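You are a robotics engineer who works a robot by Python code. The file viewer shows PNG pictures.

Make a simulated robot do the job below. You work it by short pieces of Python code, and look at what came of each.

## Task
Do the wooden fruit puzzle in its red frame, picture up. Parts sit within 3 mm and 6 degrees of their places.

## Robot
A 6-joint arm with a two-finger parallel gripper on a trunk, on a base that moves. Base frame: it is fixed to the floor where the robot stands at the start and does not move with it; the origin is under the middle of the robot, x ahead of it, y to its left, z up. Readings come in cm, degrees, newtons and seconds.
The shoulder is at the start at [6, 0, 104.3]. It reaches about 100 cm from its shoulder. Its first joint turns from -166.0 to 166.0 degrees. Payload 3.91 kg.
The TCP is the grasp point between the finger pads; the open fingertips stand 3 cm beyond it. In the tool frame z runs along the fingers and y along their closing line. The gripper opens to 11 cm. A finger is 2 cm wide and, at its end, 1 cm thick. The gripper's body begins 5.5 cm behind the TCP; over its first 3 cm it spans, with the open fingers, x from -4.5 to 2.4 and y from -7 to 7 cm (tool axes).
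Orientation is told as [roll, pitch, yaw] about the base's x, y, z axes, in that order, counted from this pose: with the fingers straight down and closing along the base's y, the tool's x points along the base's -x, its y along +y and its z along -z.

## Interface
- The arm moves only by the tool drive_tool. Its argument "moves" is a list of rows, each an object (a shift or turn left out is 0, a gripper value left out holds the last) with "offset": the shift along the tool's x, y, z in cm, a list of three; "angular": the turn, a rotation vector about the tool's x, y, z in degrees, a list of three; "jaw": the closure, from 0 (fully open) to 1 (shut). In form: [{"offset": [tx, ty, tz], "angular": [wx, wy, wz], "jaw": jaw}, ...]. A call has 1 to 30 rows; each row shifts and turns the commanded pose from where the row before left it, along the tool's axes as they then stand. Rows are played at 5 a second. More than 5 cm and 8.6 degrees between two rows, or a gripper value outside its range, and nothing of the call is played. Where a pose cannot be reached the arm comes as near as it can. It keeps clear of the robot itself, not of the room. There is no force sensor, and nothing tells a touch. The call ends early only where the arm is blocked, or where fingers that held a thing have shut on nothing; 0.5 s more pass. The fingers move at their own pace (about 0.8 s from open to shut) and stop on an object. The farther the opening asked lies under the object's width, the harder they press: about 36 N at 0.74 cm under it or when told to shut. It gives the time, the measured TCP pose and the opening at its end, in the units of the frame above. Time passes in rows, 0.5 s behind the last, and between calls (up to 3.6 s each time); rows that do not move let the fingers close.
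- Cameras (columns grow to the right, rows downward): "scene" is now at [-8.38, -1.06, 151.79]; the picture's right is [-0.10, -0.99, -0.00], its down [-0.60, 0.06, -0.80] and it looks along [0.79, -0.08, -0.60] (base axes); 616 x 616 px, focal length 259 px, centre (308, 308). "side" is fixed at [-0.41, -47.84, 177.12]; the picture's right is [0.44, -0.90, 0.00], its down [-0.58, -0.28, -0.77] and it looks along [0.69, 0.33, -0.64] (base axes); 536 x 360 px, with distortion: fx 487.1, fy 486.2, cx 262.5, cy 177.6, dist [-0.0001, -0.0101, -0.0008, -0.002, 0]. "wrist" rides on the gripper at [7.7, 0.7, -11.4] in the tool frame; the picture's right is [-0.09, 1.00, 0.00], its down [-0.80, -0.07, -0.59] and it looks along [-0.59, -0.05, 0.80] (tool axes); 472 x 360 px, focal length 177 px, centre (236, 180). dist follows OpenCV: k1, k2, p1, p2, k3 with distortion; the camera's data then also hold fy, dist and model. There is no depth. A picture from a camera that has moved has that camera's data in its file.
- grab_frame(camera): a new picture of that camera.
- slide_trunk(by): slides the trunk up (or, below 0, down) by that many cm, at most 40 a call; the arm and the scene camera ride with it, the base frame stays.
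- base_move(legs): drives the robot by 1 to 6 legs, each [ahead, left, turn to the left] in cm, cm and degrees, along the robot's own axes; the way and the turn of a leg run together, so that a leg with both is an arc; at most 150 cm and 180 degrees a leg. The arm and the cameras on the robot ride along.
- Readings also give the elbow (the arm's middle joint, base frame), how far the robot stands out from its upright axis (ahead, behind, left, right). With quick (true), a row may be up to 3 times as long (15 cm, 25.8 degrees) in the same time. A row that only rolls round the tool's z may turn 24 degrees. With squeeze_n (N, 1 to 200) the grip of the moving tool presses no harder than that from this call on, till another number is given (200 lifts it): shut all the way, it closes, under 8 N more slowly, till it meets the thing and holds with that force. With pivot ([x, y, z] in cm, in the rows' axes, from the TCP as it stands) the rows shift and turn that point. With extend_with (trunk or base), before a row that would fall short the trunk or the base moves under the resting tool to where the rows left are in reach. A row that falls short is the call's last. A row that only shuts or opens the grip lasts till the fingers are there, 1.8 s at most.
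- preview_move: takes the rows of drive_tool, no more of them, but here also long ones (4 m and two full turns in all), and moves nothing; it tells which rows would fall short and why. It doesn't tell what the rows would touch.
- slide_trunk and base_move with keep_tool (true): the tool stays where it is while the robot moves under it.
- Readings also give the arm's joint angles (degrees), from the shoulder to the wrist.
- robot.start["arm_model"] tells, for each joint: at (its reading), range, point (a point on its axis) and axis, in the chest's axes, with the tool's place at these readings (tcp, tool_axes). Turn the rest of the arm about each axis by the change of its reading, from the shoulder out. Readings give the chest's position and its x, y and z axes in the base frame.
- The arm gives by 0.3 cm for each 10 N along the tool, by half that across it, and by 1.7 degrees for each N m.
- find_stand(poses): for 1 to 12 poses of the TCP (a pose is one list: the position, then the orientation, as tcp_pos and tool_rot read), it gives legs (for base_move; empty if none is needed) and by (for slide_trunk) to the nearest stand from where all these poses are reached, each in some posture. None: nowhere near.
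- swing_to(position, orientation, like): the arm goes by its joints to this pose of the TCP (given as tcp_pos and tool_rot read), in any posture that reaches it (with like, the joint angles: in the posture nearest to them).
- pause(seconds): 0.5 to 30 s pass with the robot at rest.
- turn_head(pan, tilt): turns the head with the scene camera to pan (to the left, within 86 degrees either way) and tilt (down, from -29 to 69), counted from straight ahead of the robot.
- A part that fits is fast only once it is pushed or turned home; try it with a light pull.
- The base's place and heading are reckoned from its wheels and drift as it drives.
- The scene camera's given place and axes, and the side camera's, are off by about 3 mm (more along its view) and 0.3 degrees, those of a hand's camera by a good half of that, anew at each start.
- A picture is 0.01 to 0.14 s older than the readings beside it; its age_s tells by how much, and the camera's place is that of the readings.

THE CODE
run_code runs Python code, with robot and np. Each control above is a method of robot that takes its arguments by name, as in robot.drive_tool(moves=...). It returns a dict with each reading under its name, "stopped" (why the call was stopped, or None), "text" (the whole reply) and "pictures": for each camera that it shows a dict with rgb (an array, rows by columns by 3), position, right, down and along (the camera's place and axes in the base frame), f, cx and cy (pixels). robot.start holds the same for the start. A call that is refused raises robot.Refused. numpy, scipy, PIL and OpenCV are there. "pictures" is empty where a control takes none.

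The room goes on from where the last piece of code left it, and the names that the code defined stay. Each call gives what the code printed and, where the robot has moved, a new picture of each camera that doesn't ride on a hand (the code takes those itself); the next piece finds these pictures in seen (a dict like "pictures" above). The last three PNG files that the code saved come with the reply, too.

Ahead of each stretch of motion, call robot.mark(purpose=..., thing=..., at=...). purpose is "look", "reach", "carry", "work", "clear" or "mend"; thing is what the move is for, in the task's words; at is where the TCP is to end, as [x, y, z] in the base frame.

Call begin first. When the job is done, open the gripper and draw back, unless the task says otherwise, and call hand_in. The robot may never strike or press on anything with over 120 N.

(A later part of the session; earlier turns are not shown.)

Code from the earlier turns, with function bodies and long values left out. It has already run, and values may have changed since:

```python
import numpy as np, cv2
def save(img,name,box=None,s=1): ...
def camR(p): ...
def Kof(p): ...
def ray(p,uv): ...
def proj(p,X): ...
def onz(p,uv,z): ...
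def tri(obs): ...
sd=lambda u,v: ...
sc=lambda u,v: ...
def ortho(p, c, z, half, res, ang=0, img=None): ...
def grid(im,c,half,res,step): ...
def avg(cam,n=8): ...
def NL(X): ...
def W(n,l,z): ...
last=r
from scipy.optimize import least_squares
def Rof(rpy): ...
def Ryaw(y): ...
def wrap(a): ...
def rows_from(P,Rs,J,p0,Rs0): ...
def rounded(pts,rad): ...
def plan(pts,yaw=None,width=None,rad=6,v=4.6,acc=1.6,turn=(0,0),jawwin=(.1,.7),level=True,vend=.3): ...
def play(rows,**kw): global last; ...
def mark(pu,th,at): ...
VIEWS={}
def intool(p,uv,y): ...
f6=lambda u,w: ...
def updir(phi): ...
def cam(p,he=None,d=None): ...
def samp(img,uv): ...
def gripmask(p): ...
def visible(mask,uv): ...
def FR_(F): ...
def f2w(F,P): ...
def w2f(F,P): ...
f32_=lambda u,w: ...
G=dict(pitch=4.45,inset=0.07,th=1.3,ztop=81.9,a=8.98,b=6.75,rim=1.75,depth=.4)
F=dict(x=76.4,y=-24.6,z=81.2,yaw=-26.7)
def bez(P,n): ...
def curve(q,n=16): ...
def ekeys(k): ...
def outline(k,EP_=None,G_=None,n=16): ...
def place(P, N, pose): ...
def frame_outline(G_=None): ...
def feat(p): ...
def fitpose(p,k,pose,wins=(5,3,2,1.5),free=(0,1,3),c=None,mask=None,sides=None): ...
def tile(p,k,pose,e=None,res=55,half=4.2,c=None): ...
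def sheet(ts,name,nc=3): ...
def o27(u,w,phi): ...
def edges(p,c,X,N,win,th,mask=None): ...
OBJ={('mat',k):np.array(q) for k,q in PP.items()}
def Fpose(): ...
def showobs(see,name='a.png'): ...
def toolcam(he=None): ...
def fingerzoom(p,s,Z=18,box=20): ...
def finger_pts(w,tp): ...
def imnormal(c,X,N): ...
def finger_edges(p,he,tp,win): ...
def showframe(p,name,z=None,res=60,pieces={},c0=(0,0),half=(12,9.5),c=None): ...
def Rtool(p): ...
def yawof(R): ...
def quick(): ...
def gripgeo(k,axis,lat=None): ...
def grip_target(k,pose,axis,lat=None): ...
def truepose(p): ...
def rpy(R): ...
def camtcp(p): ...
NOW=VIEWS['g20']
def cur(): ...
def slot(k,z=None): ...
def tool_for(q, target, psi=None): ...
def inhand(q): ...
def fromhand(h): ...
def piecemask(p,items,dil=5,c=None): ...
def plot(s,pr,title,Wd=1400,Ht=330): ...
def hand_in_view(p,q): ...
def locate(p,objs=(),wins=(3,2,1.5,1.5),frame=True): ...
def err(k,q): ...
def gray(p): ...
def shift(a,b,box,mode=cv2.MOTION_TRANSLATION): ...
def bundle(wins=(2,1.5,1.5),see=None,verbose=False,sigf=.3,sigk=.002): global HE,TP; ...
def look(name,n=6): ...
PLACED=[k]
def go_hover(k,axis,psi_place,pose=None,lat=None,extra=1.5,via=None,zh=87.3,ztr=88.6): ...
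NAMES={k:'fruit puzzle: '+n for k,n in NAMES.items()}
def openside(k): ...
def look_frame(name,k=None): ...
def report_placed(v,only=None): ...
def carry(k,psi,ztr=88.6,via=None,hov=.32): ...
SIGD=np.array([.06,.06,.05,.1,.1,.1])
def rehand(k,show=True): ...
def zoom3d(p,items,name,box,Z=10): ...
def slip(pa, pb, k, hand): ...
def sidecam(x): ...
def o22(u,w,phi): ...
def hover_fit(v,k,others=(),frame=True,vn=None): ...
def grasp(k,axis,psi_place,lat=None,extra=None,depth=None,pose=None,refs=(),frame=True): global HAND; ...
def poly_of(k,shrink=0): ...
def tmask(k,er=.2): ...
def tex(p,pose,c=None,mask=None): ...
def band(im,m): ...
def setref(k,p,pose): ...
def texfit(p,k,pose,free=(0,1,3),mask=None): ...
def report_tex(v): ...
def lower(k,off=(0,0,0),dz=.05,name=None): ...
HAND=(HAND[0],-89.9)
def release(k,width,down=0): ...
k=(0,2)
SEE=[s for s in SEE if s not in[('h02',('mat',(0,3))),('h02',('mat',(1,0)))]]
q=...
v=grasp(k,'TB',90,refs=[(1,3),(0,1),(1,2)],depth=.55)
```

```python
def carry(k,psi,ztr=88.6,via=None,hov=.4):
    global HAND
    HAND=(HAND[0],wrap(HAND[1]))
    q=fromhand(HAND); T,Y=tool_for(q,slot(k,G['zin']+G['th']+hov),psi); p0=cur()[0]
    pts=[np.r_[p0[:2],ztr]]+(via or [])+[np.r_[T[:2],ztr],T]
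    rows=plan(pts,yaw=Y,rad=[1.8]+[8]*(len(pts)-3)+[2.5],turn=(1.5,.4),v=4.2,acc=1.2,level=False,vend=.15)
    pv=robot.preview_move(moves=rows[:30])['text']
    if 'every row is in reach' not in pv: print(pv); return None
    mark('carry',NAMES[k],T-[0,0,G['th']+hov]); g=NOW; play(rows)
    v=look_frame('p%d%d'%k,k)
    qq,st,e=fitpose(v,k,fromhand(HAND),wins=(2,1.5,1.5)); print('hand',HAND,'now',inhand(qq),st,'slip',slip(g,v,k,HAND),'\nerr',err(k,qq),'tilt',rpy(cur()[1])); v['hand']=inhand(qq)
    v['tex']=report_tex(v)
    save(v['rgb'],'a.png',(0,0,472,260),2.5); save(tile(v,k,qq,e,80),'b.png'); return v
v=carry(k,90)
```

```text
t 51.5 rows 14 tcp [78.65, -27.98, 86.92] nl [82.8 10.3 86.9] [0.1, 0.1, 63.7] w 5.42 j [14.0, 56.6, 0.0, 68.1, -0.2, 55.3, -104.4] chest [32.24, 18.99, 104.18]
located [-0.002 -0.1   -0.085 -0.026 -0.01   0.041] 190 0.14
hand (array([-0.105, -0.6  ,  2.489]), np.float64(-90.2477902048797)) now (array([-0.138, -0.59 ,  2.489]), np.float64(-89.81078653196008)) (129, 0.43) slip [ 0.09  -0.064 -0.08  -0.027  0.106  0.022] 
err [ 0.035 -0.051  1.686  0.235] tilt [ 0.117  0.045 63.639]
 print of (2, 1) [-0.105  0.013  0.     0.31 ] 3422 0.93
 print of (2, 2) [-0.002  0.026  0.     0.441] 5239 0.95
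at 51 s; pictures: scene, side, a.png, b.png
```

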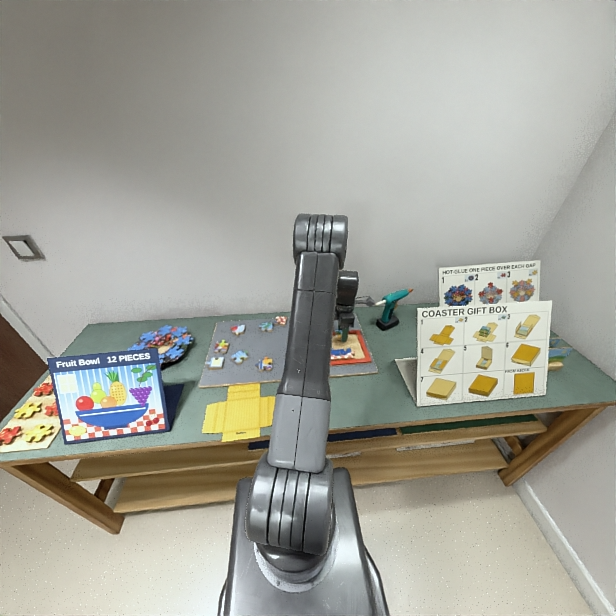

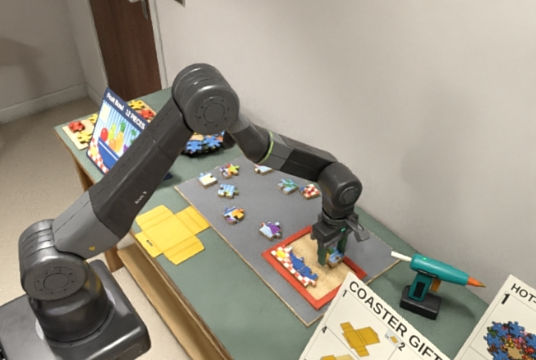

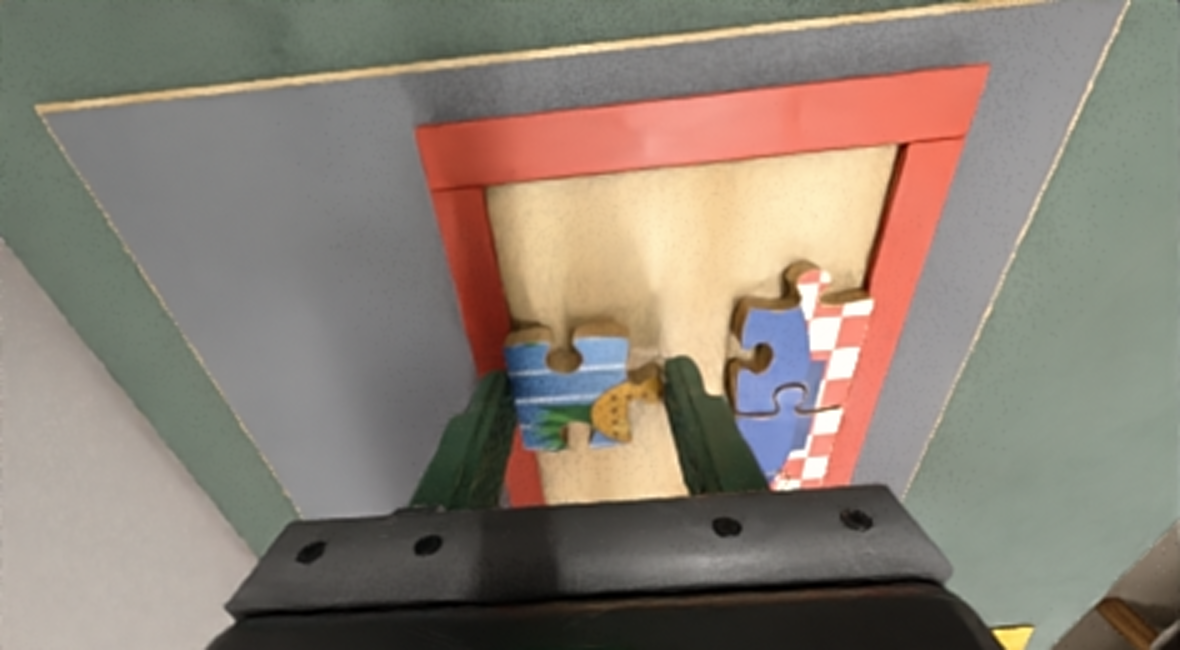

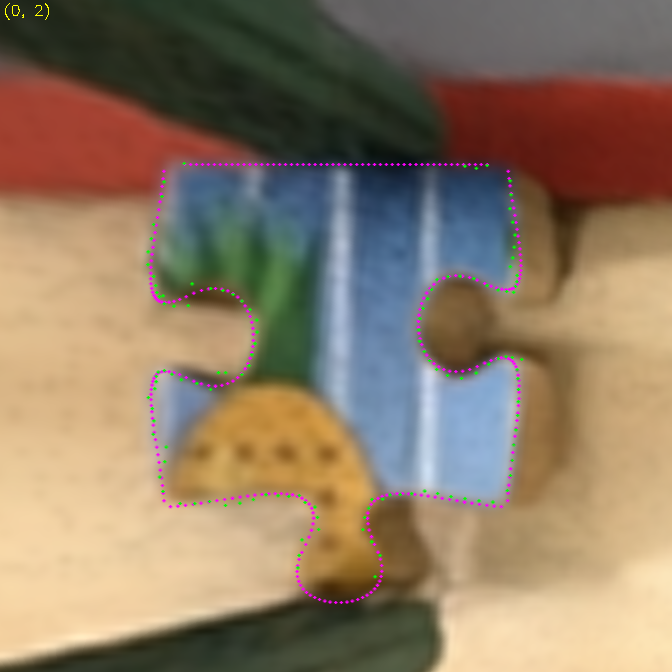

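```python
HAND=((HAND[0]+v['hand'][0])/2,-90.)
v=lower(k,(-.03,0,0),dz=.15)
```

```text
move [ 0.077  0.053 -1.536] -0.045980595285925574 tips above rim 0.40548809535800956 above tops -0.35920852660649416
t 53.5 rows 9 tcp [78.65, -27.79, 85.46] nl [82.8 10.5 85.5] [0.0, 0.0, 63.6] w 5.42 j [13.9, 58.0, 0.0, 68.2, -0.2, 53.7, -104.2] chest [32.24, 18.99, 104.17]
located [ 0.002 -0.037 -0.063 -0.008  0.013 -0.026] 187 0.15
aim miss [-0.019 -0.011  0.028] slip px [-0.001  0.012  0.011  0.059 -0.037 -0.015] err [-0.045 -0.01   0.178 -0.008]
 print of (2, 1) [-0.088 -0.002  0.     0.24 ] 2768 0.93
 print of (2, 2) [-0.002  0.02   0.     0.359] 5259 0.95
at 54 s; pictures: scene, side, a.png, b.png
```

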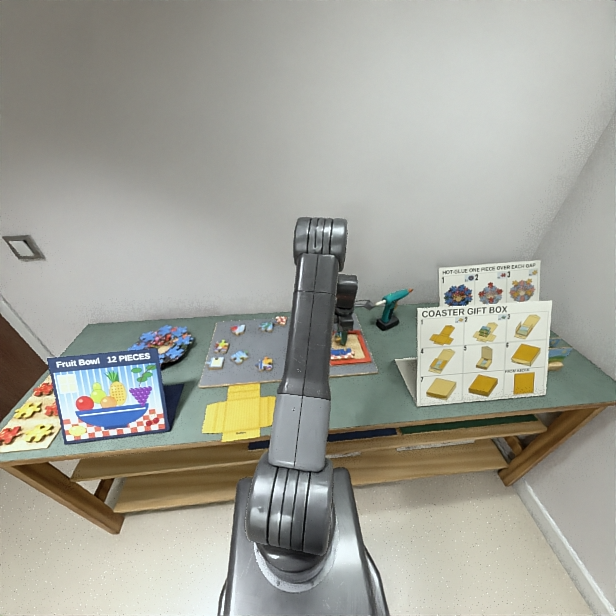

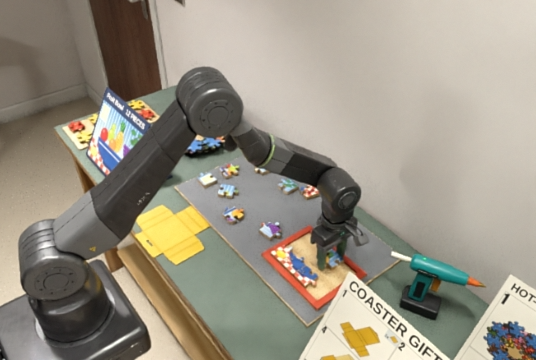

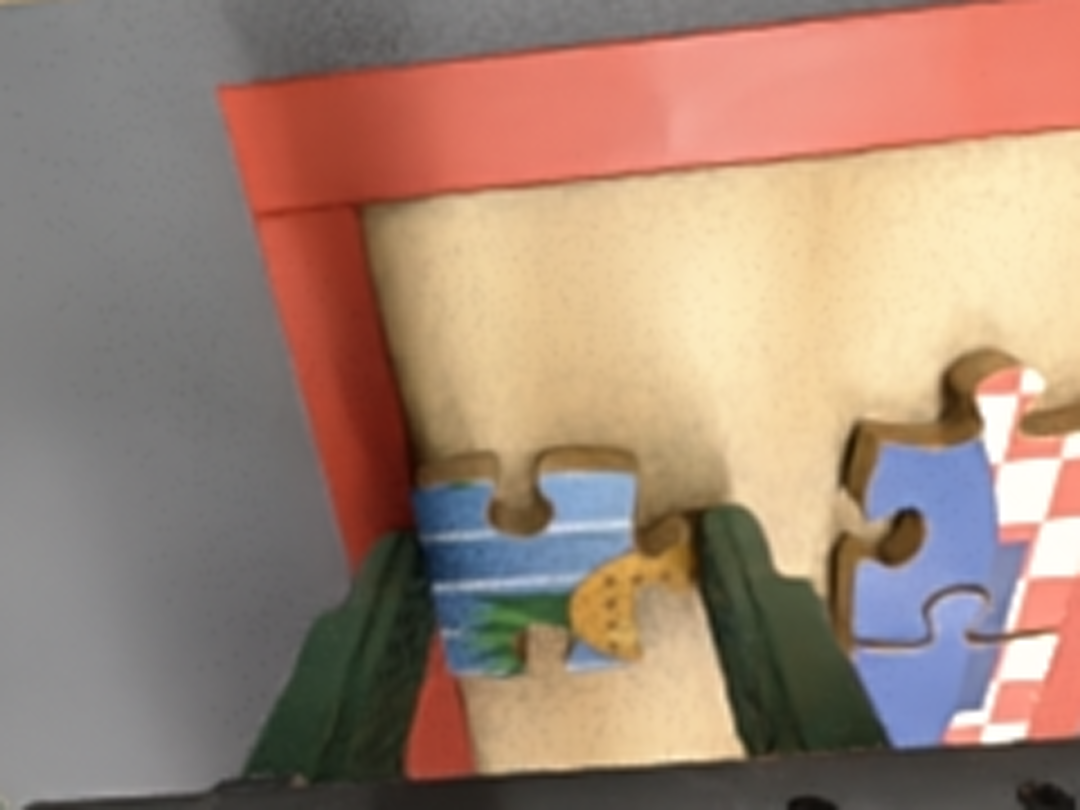

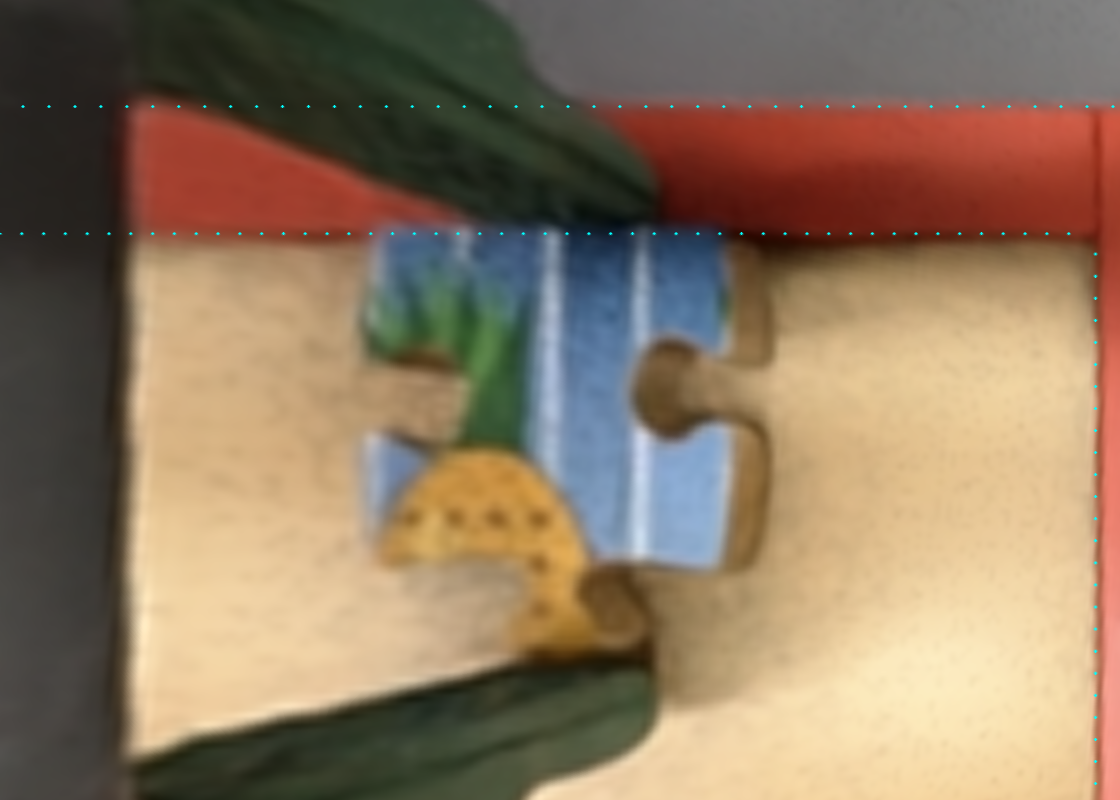

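```python
v=release(k,6.0,.08)
print([ (j,NL(OBJ[('mat',j)][:3])[0][:2],round(wrap(OBJ[('mat',j)][3]-F['yaw']),1)) for j in NAMES if j not in PLACED])
```

```text
t 54.2 rows 2 tcp [78.64, -27.84, 85.4] nl [82.8 10.5 85.4] [0.0, 0.0, 63.6] w 6.02 j [14.0, 58.1, 0.0, 68.2, -0.2, 53.8, -104.3] chest [32.24, 18.99, 104.17]
located [ 0.028 -0.14  -0.029 -0.04   0.025 -0.039] 185 0.33
settle px [ 0.077 -0.319 -0.169  0.018 -0.042  0.035] hand moved [ 0.064 -0.02  -0.092] hand err [ 0.018 -0.033  0.085  0.021]
 placed (0, 2) [-0.001 -0.046  0.     0.263] (139, 0.32)
 print of (2, 1) [-0.08  -0.005  0.     0.237] 2168 0.95
 print of (2, 2) [-0.001  0.017  0.     0.306] 5072 0.95
[((0, 0), array([75.5, 56.4]), np.float64(178.1)), ((0, 1), array([77.5, 48.6]), np.float64(39.8)), ((0, 3), array([93.1, 39.2]), np.float64(0.0)), ((1, 0), array([92.9, 50.5]), np.float64(173.3)), ((1, 1), array([83.1, 55.8]), np.float64(-7.1)), ((1, 2), array([73.2, 39.2]), np.float64(-90.5)), ((1, 3), array([77.7, 28.3]), np.float64(-82.2)), ((2, 3), array([96.7, 33.7]), np.float64(77.2))]
at 54 s; pictures: scene, side, a.png, b.png
```

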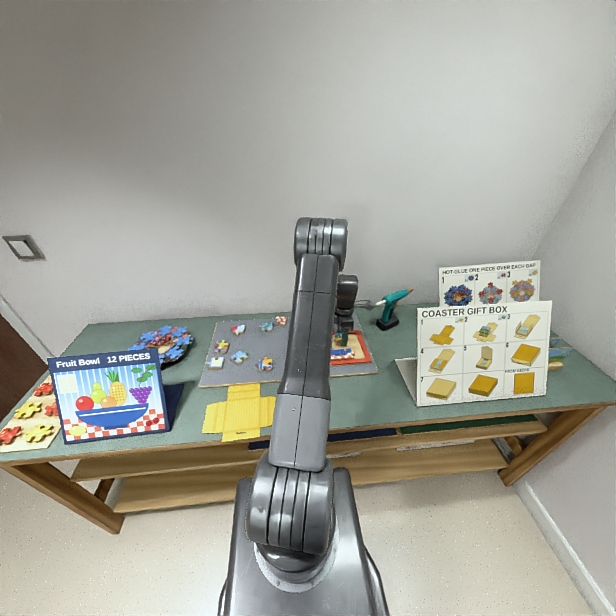

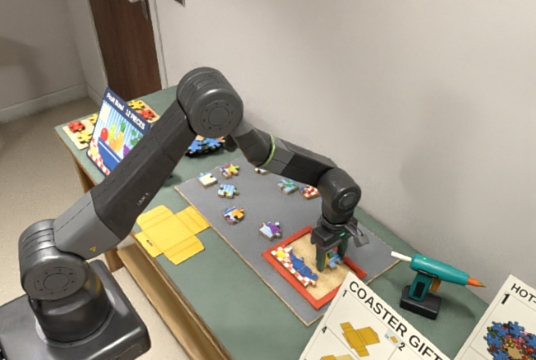

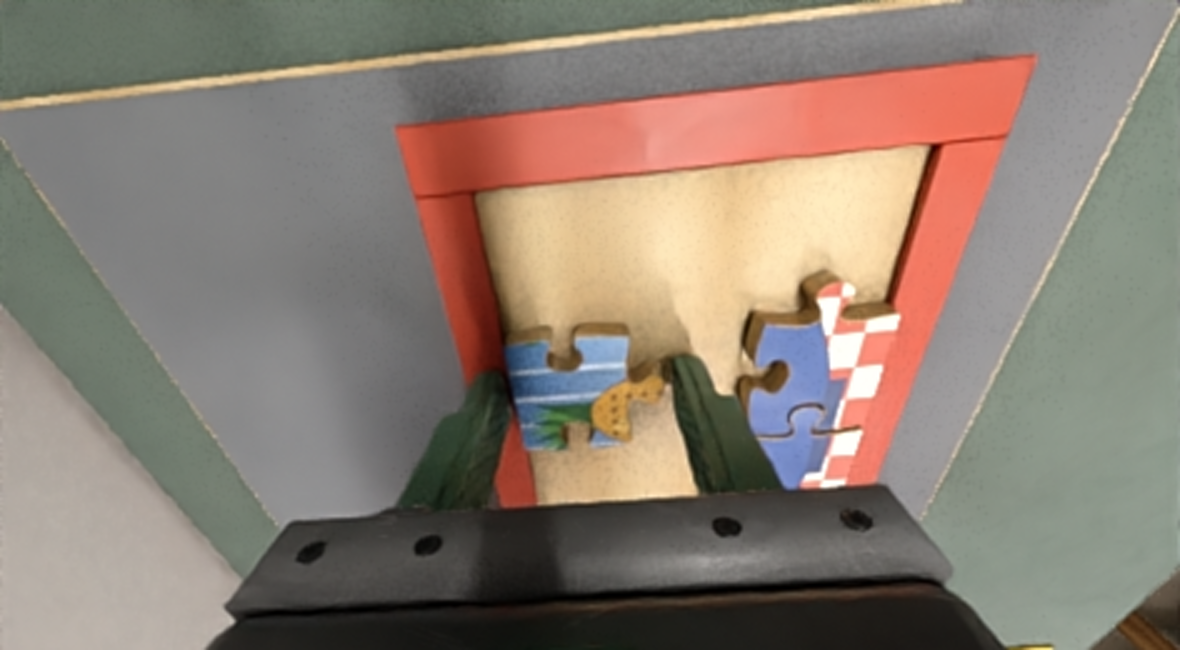

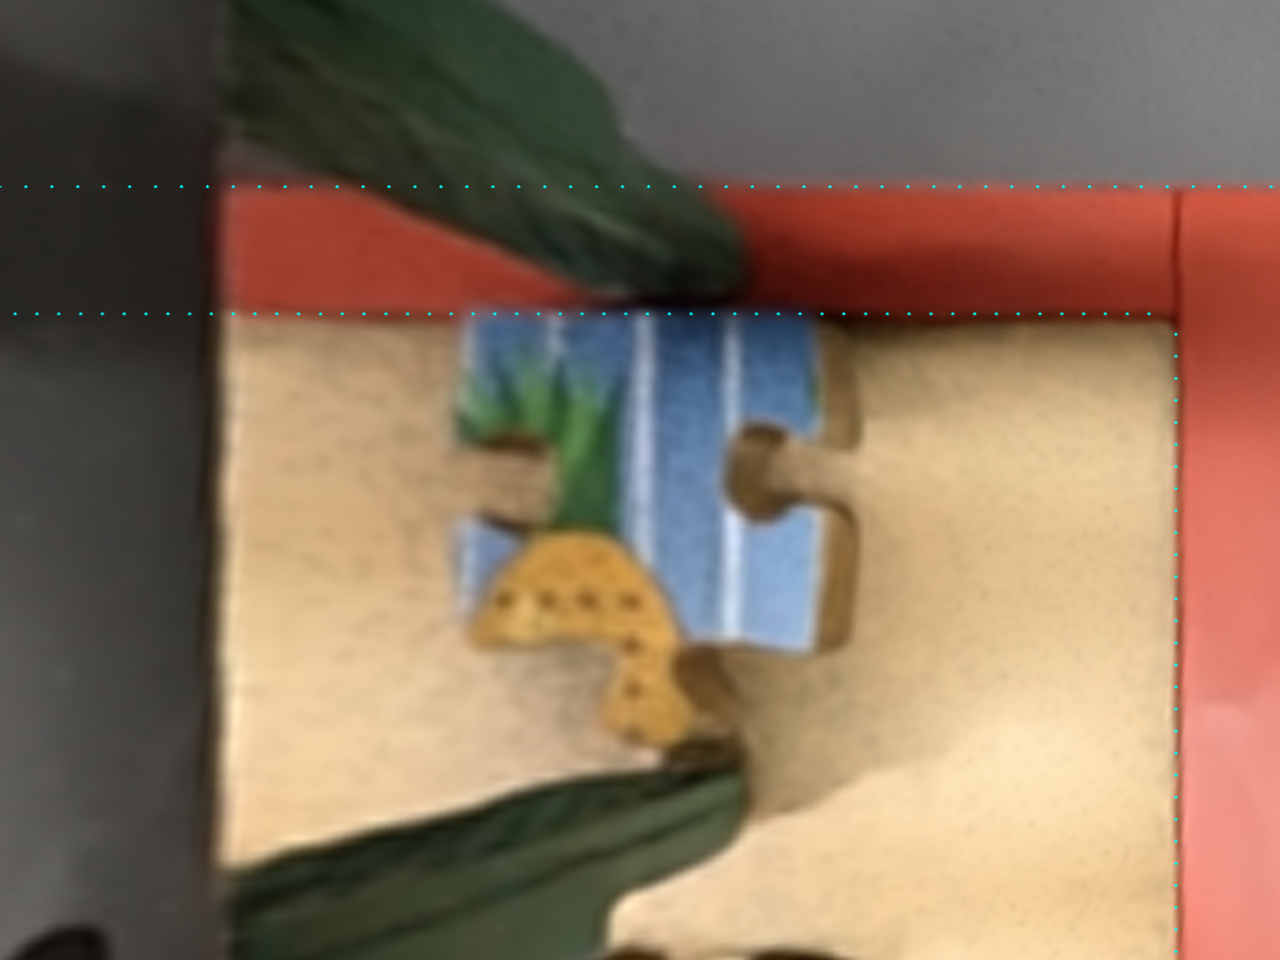

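```python
def accept(v,k):
    q=v['placed'][k]; OBJ[('in',k)]=q; setref(k,v,q)
accept(v,k)
k=(0,1)
v=go_hover(k,'TB',90)
hover_fit(v,k,[(1,2)],frame=False)
```

```text
t 57.2 rows 13 tcp [90.98, 8.68, 87.15] nl [77.4 48.6 87.2] [-0.1, 0.2, 103.4] w 6.02 j [-25.7, 50.5, 0.0, 81.3, -0.2, 48.0, -104.3] chest [32.15, 18.92, 104.23]
(0, 1) [-0.122  0.154  0.     0.269] (166, 0.37)
(1, 2) [-0.155  0.109  0.     0.444] (184, 0.4)
HE [ 0.152  0.093 -0.107  0.148 -0.053 -0.027 -0.166 -0.   ] TP [0.075 0.968]
G ['pitch', 'inset', 'th', 'ztop', 'a', 'b', 'rim', 'eb', 'zin'] [ 4.403  0.057  1.143 82.213  8.832  6.66   1.675  0.426 82.76 ] +- [0.009 0.003 0.012 0.041 0.014 0.01  0.004 0.055 0.045]
F [ 76.327 -24.179  81.997 -26.346] [0.021 0.022 0.04  0.068] {0: array([ 0.027, -0.092, -0.255])}
worst []
d [ 0.07  -0.067 -0.058 -0.05  -0.018 -0.001]
at 57 s; pictures: scene, side, a.png, b.png
```

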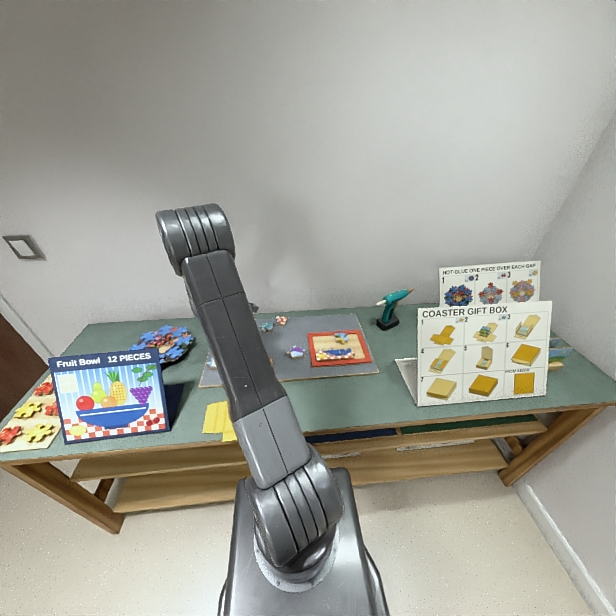

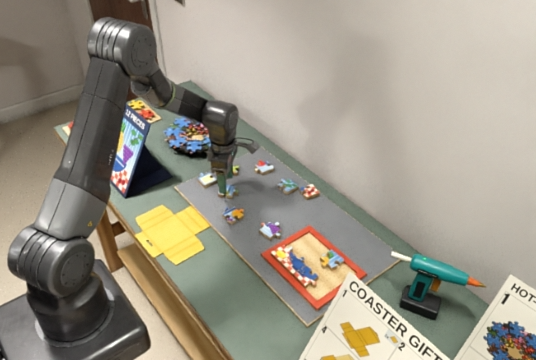

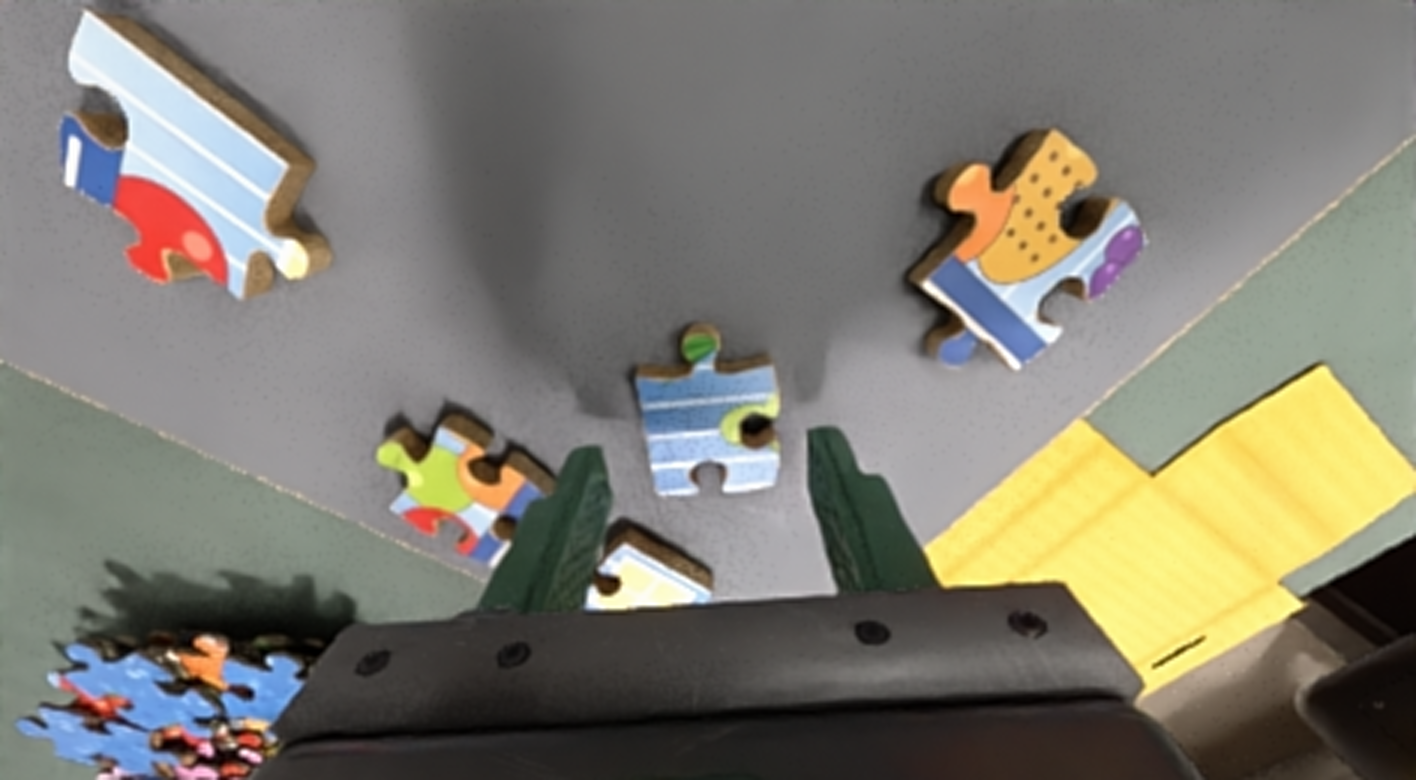

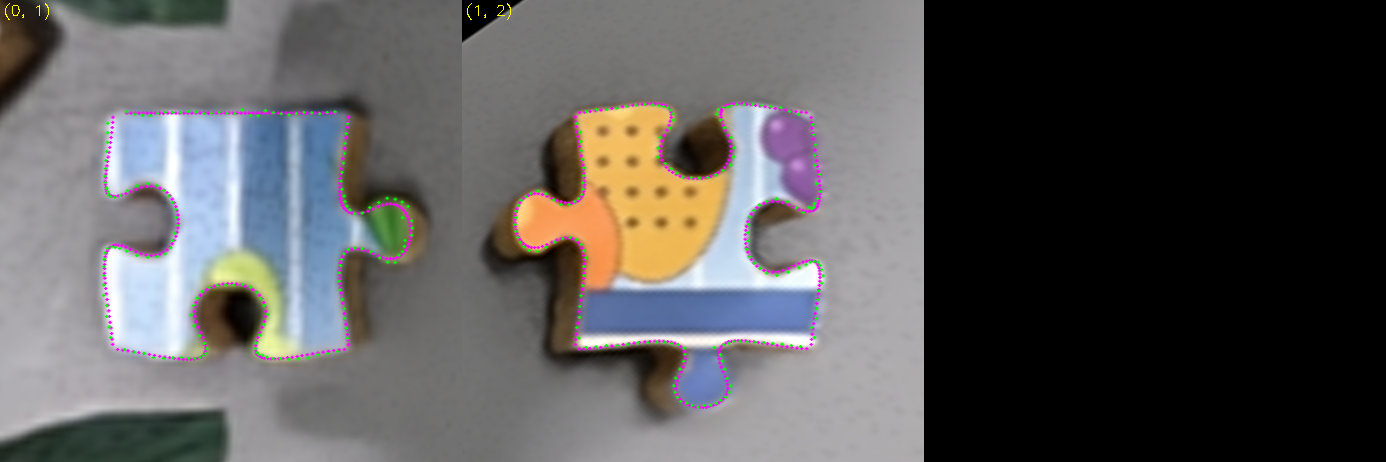

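```python
SEE+=[('h01',('mat',(1,0))),('h01',('mat',(1,1)))]; bundle((3,2,1.5,1.5)); print(v['d'])
v=grasp(k,'TB',90,refs=[(1,0),(1,1),(1,2)],depth=.55,frame=False)
if abs(last['gripper_width']-gripgeo(k,'TB')[1])<.15: v=carry(k,90)
```

```text
HE [ 0.159  0.093 -0.113  0.142 -0.071 -0.022 -0.092 -0.   ] TP [0.075 0.968]
G ['pitch', 'inset', 'th', 'ztop', 'a', 'b', 'rim', 'eb', 'zin'] [ 4.404  0.059  1.143 82.22   8.832  6.66   1.675  0.461 82.765] +- [0.008 0.003 0.012 0.041 0.014 0.01  0.004 0.052 0.045]
F [ 76.33  -24.179  82.002 -26.357] [0.02  0.022 0.04  0.068] {0: array([ 0.025, -0.09 , -0.26 ])}
worst []
[ 0.063 -0.062 -0.085 -0.057  0.017  0.035]
correction [-0.163 -0.158 -2.462] 0.1610072154665545 width 4.467894568694879 geo [-0.012 -0.091]
t 60.1 rows 5 tcp [90.8, 8.59, 84.86] nl [77.3 48.5 84.9] [0.2, 0.2, 103.4] w 4.45 j [-25.5, 52.9, 0.0, 81.5, -0.3, 45.7, -104.4] chest [32.16, 18.93, 104.22]
located [-0.001 -0.038 -0.1   -0.049  0.088  0.082] 457 0.23
aim miss [-0.016 -0.025  0.077]
in hand (array([ 0.032, -0.097,  2.526]), np.float64(-90.36885910734361)) (121, 0.43) moved [-0.018 -0.055  0.    -0.578]
t 63.2 rows 13 tcp [81.21, -24.19, 86.74] nl [83.4 14.9 86.7] [0.0, 0.2, 64.3] w 4.44 j [9.7, 55.9, 0.0, 70.0, -0.1, 54.0, -100.8] chest [32.28, 19.05, 104.26]
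located [-0.051  0.025 -0.056 -0.029  0.017 -0.048] 108 0.18
hand (array([ 0.032, -0.097,  2.526]), np.float64(-90.36885910734361)) now (array([ 0.028, -0.101,  2.526]), np.float64(-90.87826111961488)) (121, 0.37) slip [ 0.026  0.018 -0.494  0.265  0.017 -0.064] 
err [ 0.124  0.092  1.508 -0.241] tilt [-0.073  0.067 64.28 ]
 print of (2, 0) [-0.098 -0.006  0.    -0.02 ] 4998 0.93
 print of (2, 1) [-0.051  0.004  0.     0.003] 5855 0.93
 print of (2, 2) [0.035 0.026 0.    0.313] 5274 0.94
 print of (0, 2) [ 0.036 -0.051  0.     0.201] 4764 0.93
at 63 s; pictures: scene, side, a.png, b.png
```

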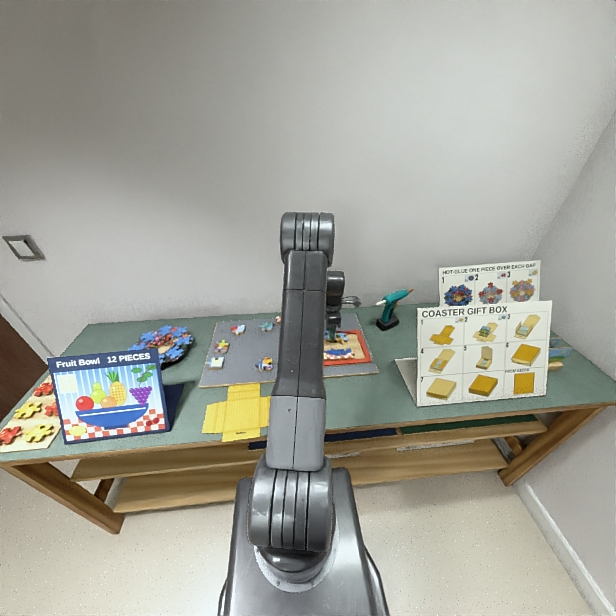

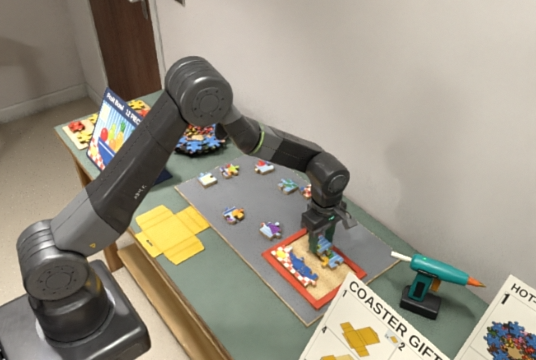

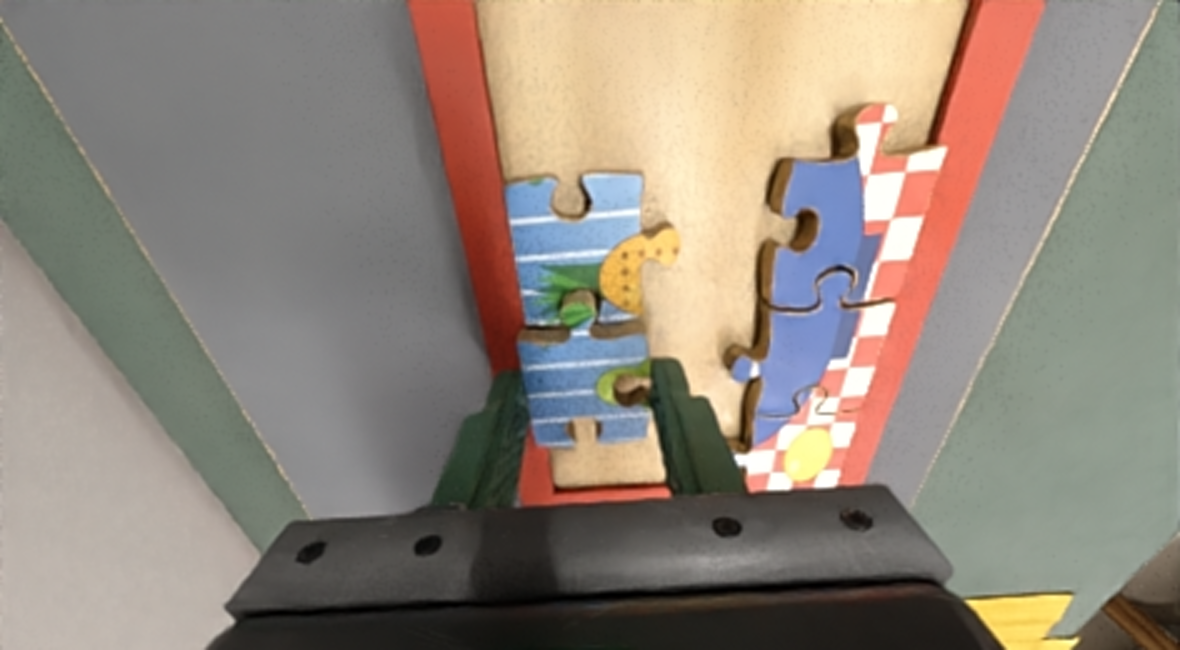

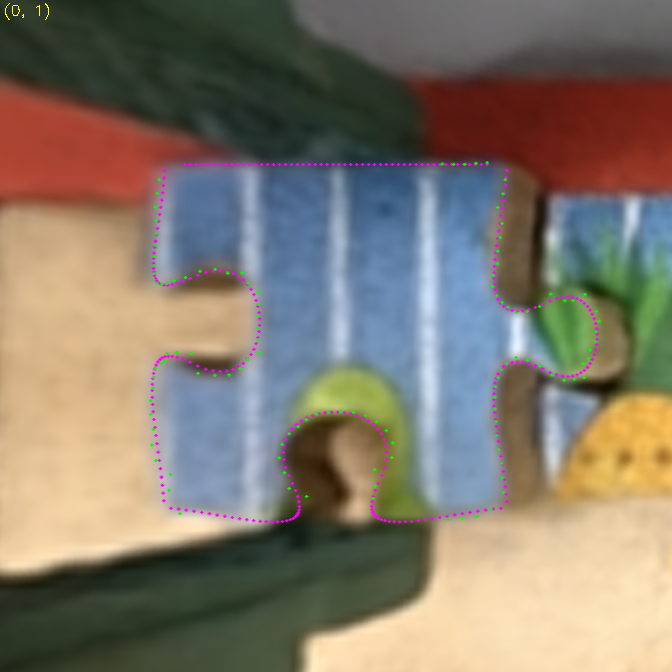

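```python
HAND=((HAND[0]+v['hand'][0])/2,-90.05)
v=lower(k,(-.005,-.035,0),dz=.1)
```

```text
move [-0.052  0.174 -1.408] -0.5867967438938706 tips above rim 0.38990835787731726 above tops -0.3738557283765829
t 65.2 rows 9 tcp [81.0, -24.04, 85.31] nl [83.2 14.9 85.3] [0.0, 0.0, 63.7] w 4.44 j [9.7, 57.0, 0.0, 70.5, 0.0, 52.4, -100.2] chest [32.29, 19.04, 104.25]
located [ 0.175 -0.087  0.006 -0.043 -0.032 -0.028] 103 0.18
aim miss [ 0.107 -0.03   0.005] slip px [-0.029  0.001 -0.111 -0.041 -0.016 -0.009] err [ 0.099 -0.069  0.104  0.122]
 print of (2, 0) [-0.037 -0.01   0.     0.036] 3489 0.95
 print of (2, 1) [0.002 0.004 0.    0.121] 5855 0.94
 print of (2, 2) [0.094 0.025 0.    0.367] 5274 0.95
 print of (0, 2) [ 0.102 -0.042  0.     0.285] 4220 0.93
at 65 s; pictures: scene, side, a.png, b.png
```

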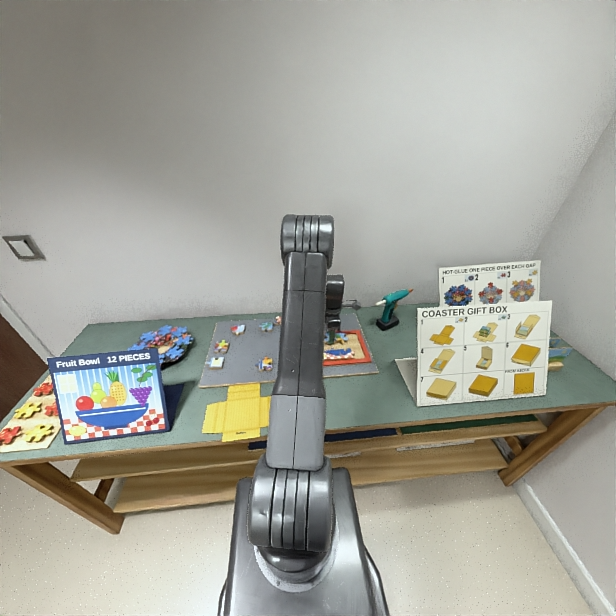

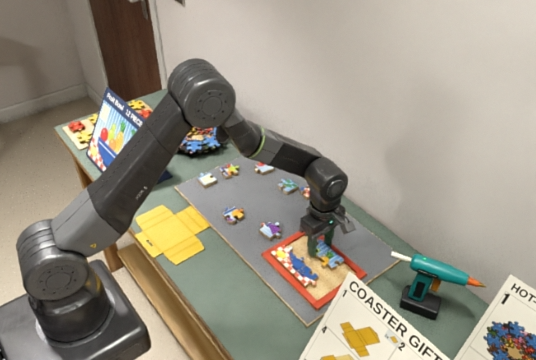

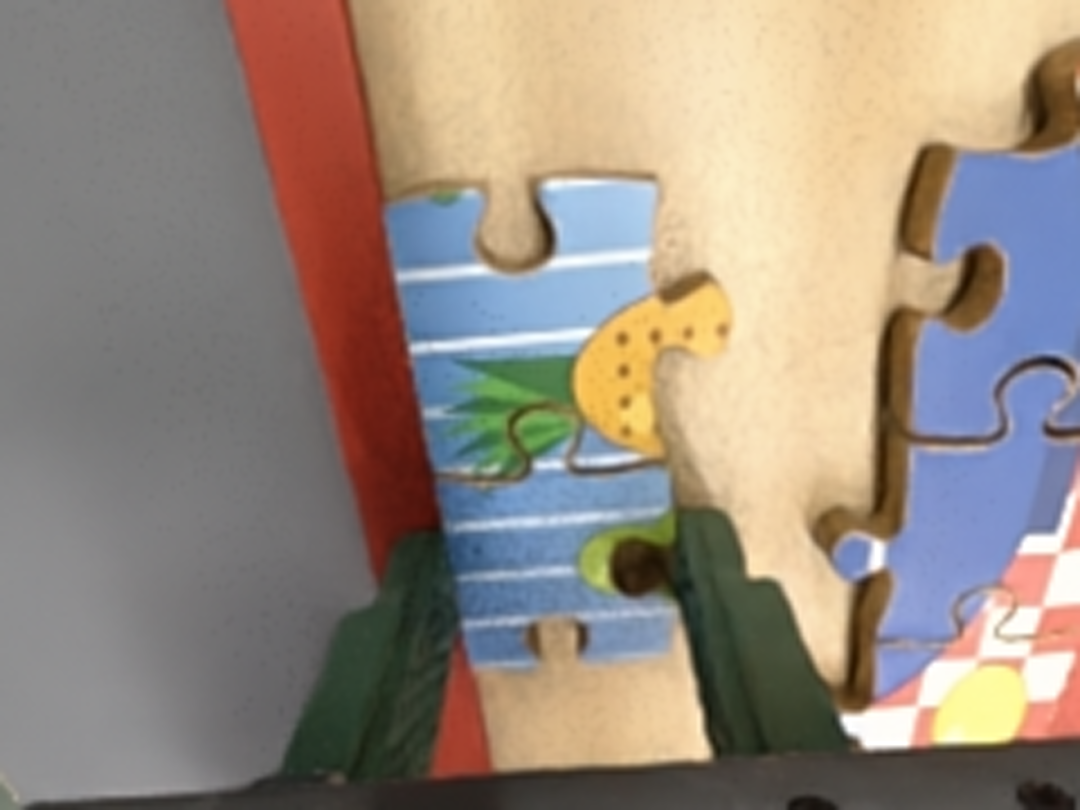

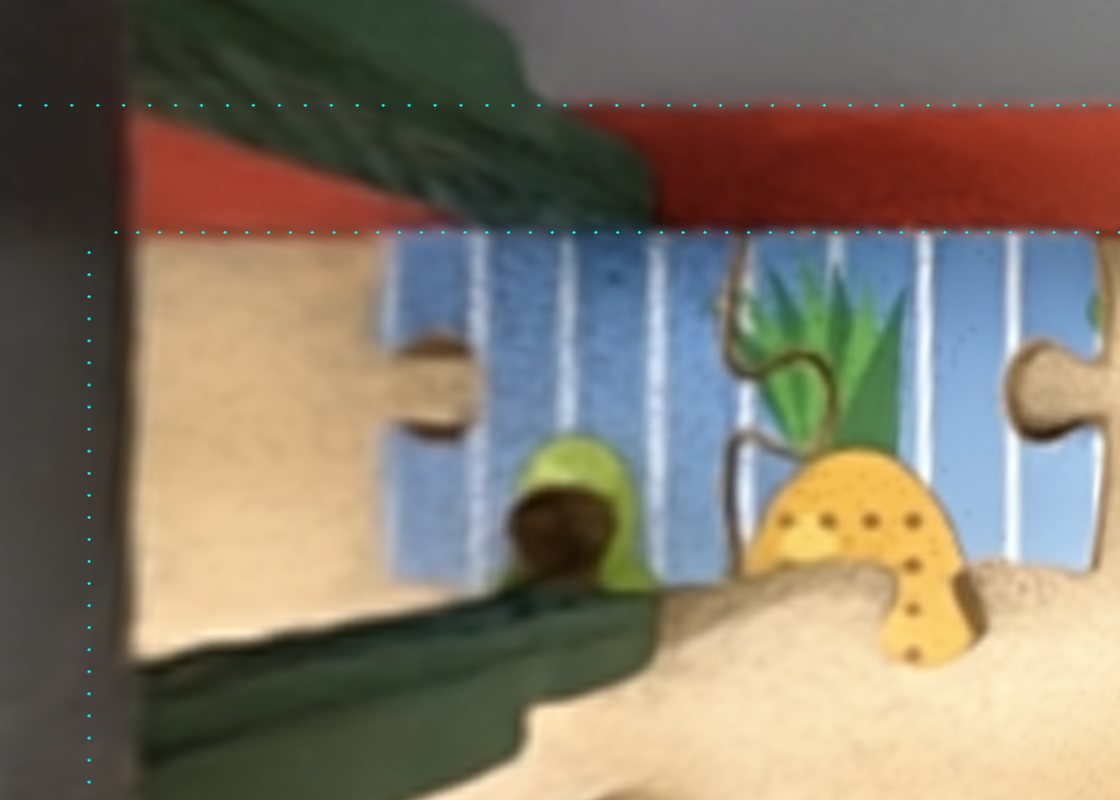

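```python
SEE=[s for s in SEE if s[1]=='F' or s[1][0]!='in']
_bundle=bundle
def bundle(*a,**kw):
    _bundle(*a,**kw); G['zin']=G['ztop']+.59
    for j in ERR: OBJ[('in',j)]=unerr(j,ERR[j])
G['zin']=G['ztop']+.59
def unerr(j,e):
    q=slot(j); q[:3]+=FR_(F)@np.array([e[0],e[1],0]); q[3]+=e[3]; return q
ERR={}; acc={j:[] for j in PLACED}
for vn,js in [('r20',[(2,0)]),('p21',[(2,0)]),('r21',[(2,0),(2,1)]),('r22',[(2,1),(2,2)]),('p02',[(2,1),(2,2)]),('r02',[(2,2),(0,2)])]:
    p=VIEWS[vn]; locate(p)
    for j in js: q,n_,cc=texfit(p,j,slot(j)); acc[j].append(err(j,q)); print(vn,j,err(j,q),cc)
for j in acc: ERR[j]=np.mean(acc[j],0); OBJ[('in',j)]=unerr(j,ERR[j])
def locate2(p):
    c=cam(p,d=p['d']); X,N=place(*frame_outline()[:2],Fpose()); m=gripmask(p)|p.get('xmask',False)
    e=edges(p,c,X,N,1.5,G['depth'],m|p.get('fmask',False)); ok=e['ok']; X,uv,n_,w=X[ok],e['uv'][ok],e['n'][ok],e['w'][ok]
    r0=((proj(c,X)-uv)*n_).sum(1); ww=w/np.sqrt(1+(r0/.45)**2)/.7; T=[]
    for j in ERR:
        q,cnt,cc=texfit(p,j,OBJ[('in',j)])
        if q is not None and cc>.8 and cnt>2000: T.append((OBJ[('in',j)][:3],proj(c,q[:3])))
    def f(x):
        c=cam(p,d=x); r=[((proj(c,X)-uv)*n_).sum(1)*ww,x/(SIGD*1.3)]
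        for Xw,u in T: t=(proj(c,Xw)-u)/.25; r.append(t/(1+(t@t)/4)**.25)
        return np.concatenate(r)
    p['d']=least_squares(f,p['d']).x; print('with print',p['d'],len(T))
def look_frame(name,k=None):
    v=look(name); held=[(k,fromhand(HAND))] if k else []
    if k: v['xmask']=piecemask(v,held)
    v['fmask']=piecemask(v,[(j,OBJ[('in',j)]) for j in PLACED]); locate(v); locate2(v); return v
def accept(v,k,q=None):
    q=v['placed'][k] if q is None else q; OBJ[('in',k)]=q; setref(k,v,q); ERR[k]=err(k,q)
v=release(k,5.9,0)
```

```text
located [ 0.09   0.041  0.008 -0.024  0.015  0.063] 181 0.14
r20 (2, 0) [-0.004  0.034  0.     0.188] 0.94
located [-0.093  0.023  0.048  0.016  0.042  0.011] 193 0.16
p21 (2, 0) [-0.01   0.078  0.     0.174] 0.97
located [-0.031 -0.012  0.052 -0.051  0.063  0.007] 180 0.19
r21 (2, 0) [-0.019  0.05   0.    -0.008] 1.0
r21 (2, 1) [-0.023  0.047  0.    -0.002] 1.0
located [ 0.193  0.058 -0.006  0.02  -0.086  0.022] 207 0.18
r22 (2, 1) [-0.069  0.02   0.     0.393] 0.95
r22 (2, 2) [0.017 0.049 0.    0.357] 1.0
located [ 0.006 -0.088 -0.084 -0.022 -0.011  0.033] 190 0.14
p02 (2, 1) [-0.066  0.043  0.     0.313] 0.93
p02 (2, 2) [0.016 0.056 0.    0.425] 0.95
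located [ 0.036 -0.133 -0.027 -0.027  0.015 -0.063] 185 0.19
r02 (2, 2) [0.021 0.051 0.    0.279] 0.95
r02 (0, 2) [ 0.028 -0.051  0.     0.247] 1.0
t 66.0 rows 1 tcp [81.02, -24.02, 85.39] nl [83.2 14.9 85.4] [0.0, 0.0, 63.7] w 5.93 j [9.6, 57.0, 0.0, 70.4, 0.0, 52.5, -100.2] chest [32.29, 19.05, 104.25]
located [ 0.054 -0.027 -0.    -0.04   0.013 -0.106] 100 0.18
with print [ 0.031 -0.05  -0.01  -0.105  0.016 -0.073] 4
settle px [-0.002 -0.529 -0.408  0.032  0.034 -0.196] hand moved [-0.146 -0.005  0.025] hand err [-0.047 -0.074  0.084  0.102]
 placed (0, 1) [ 0.14  -0.08   0.    -0.212] (146, 0.49)
 print of (2, 0) [-0.083  0.02   0.     0.024] 2766 0.95
 print of (2, 1) [-0.049  0.034  0.     0.07 ] 5841 0.93
 print of (2, 2) [0.02  0.054 0.    0.333] 5274 0.95
 print of (0, 2) [ 0.032 -0.038  0.     0.179] 5339 0.92
at 66 s; pictures: scene, side, a.png, b.png
```

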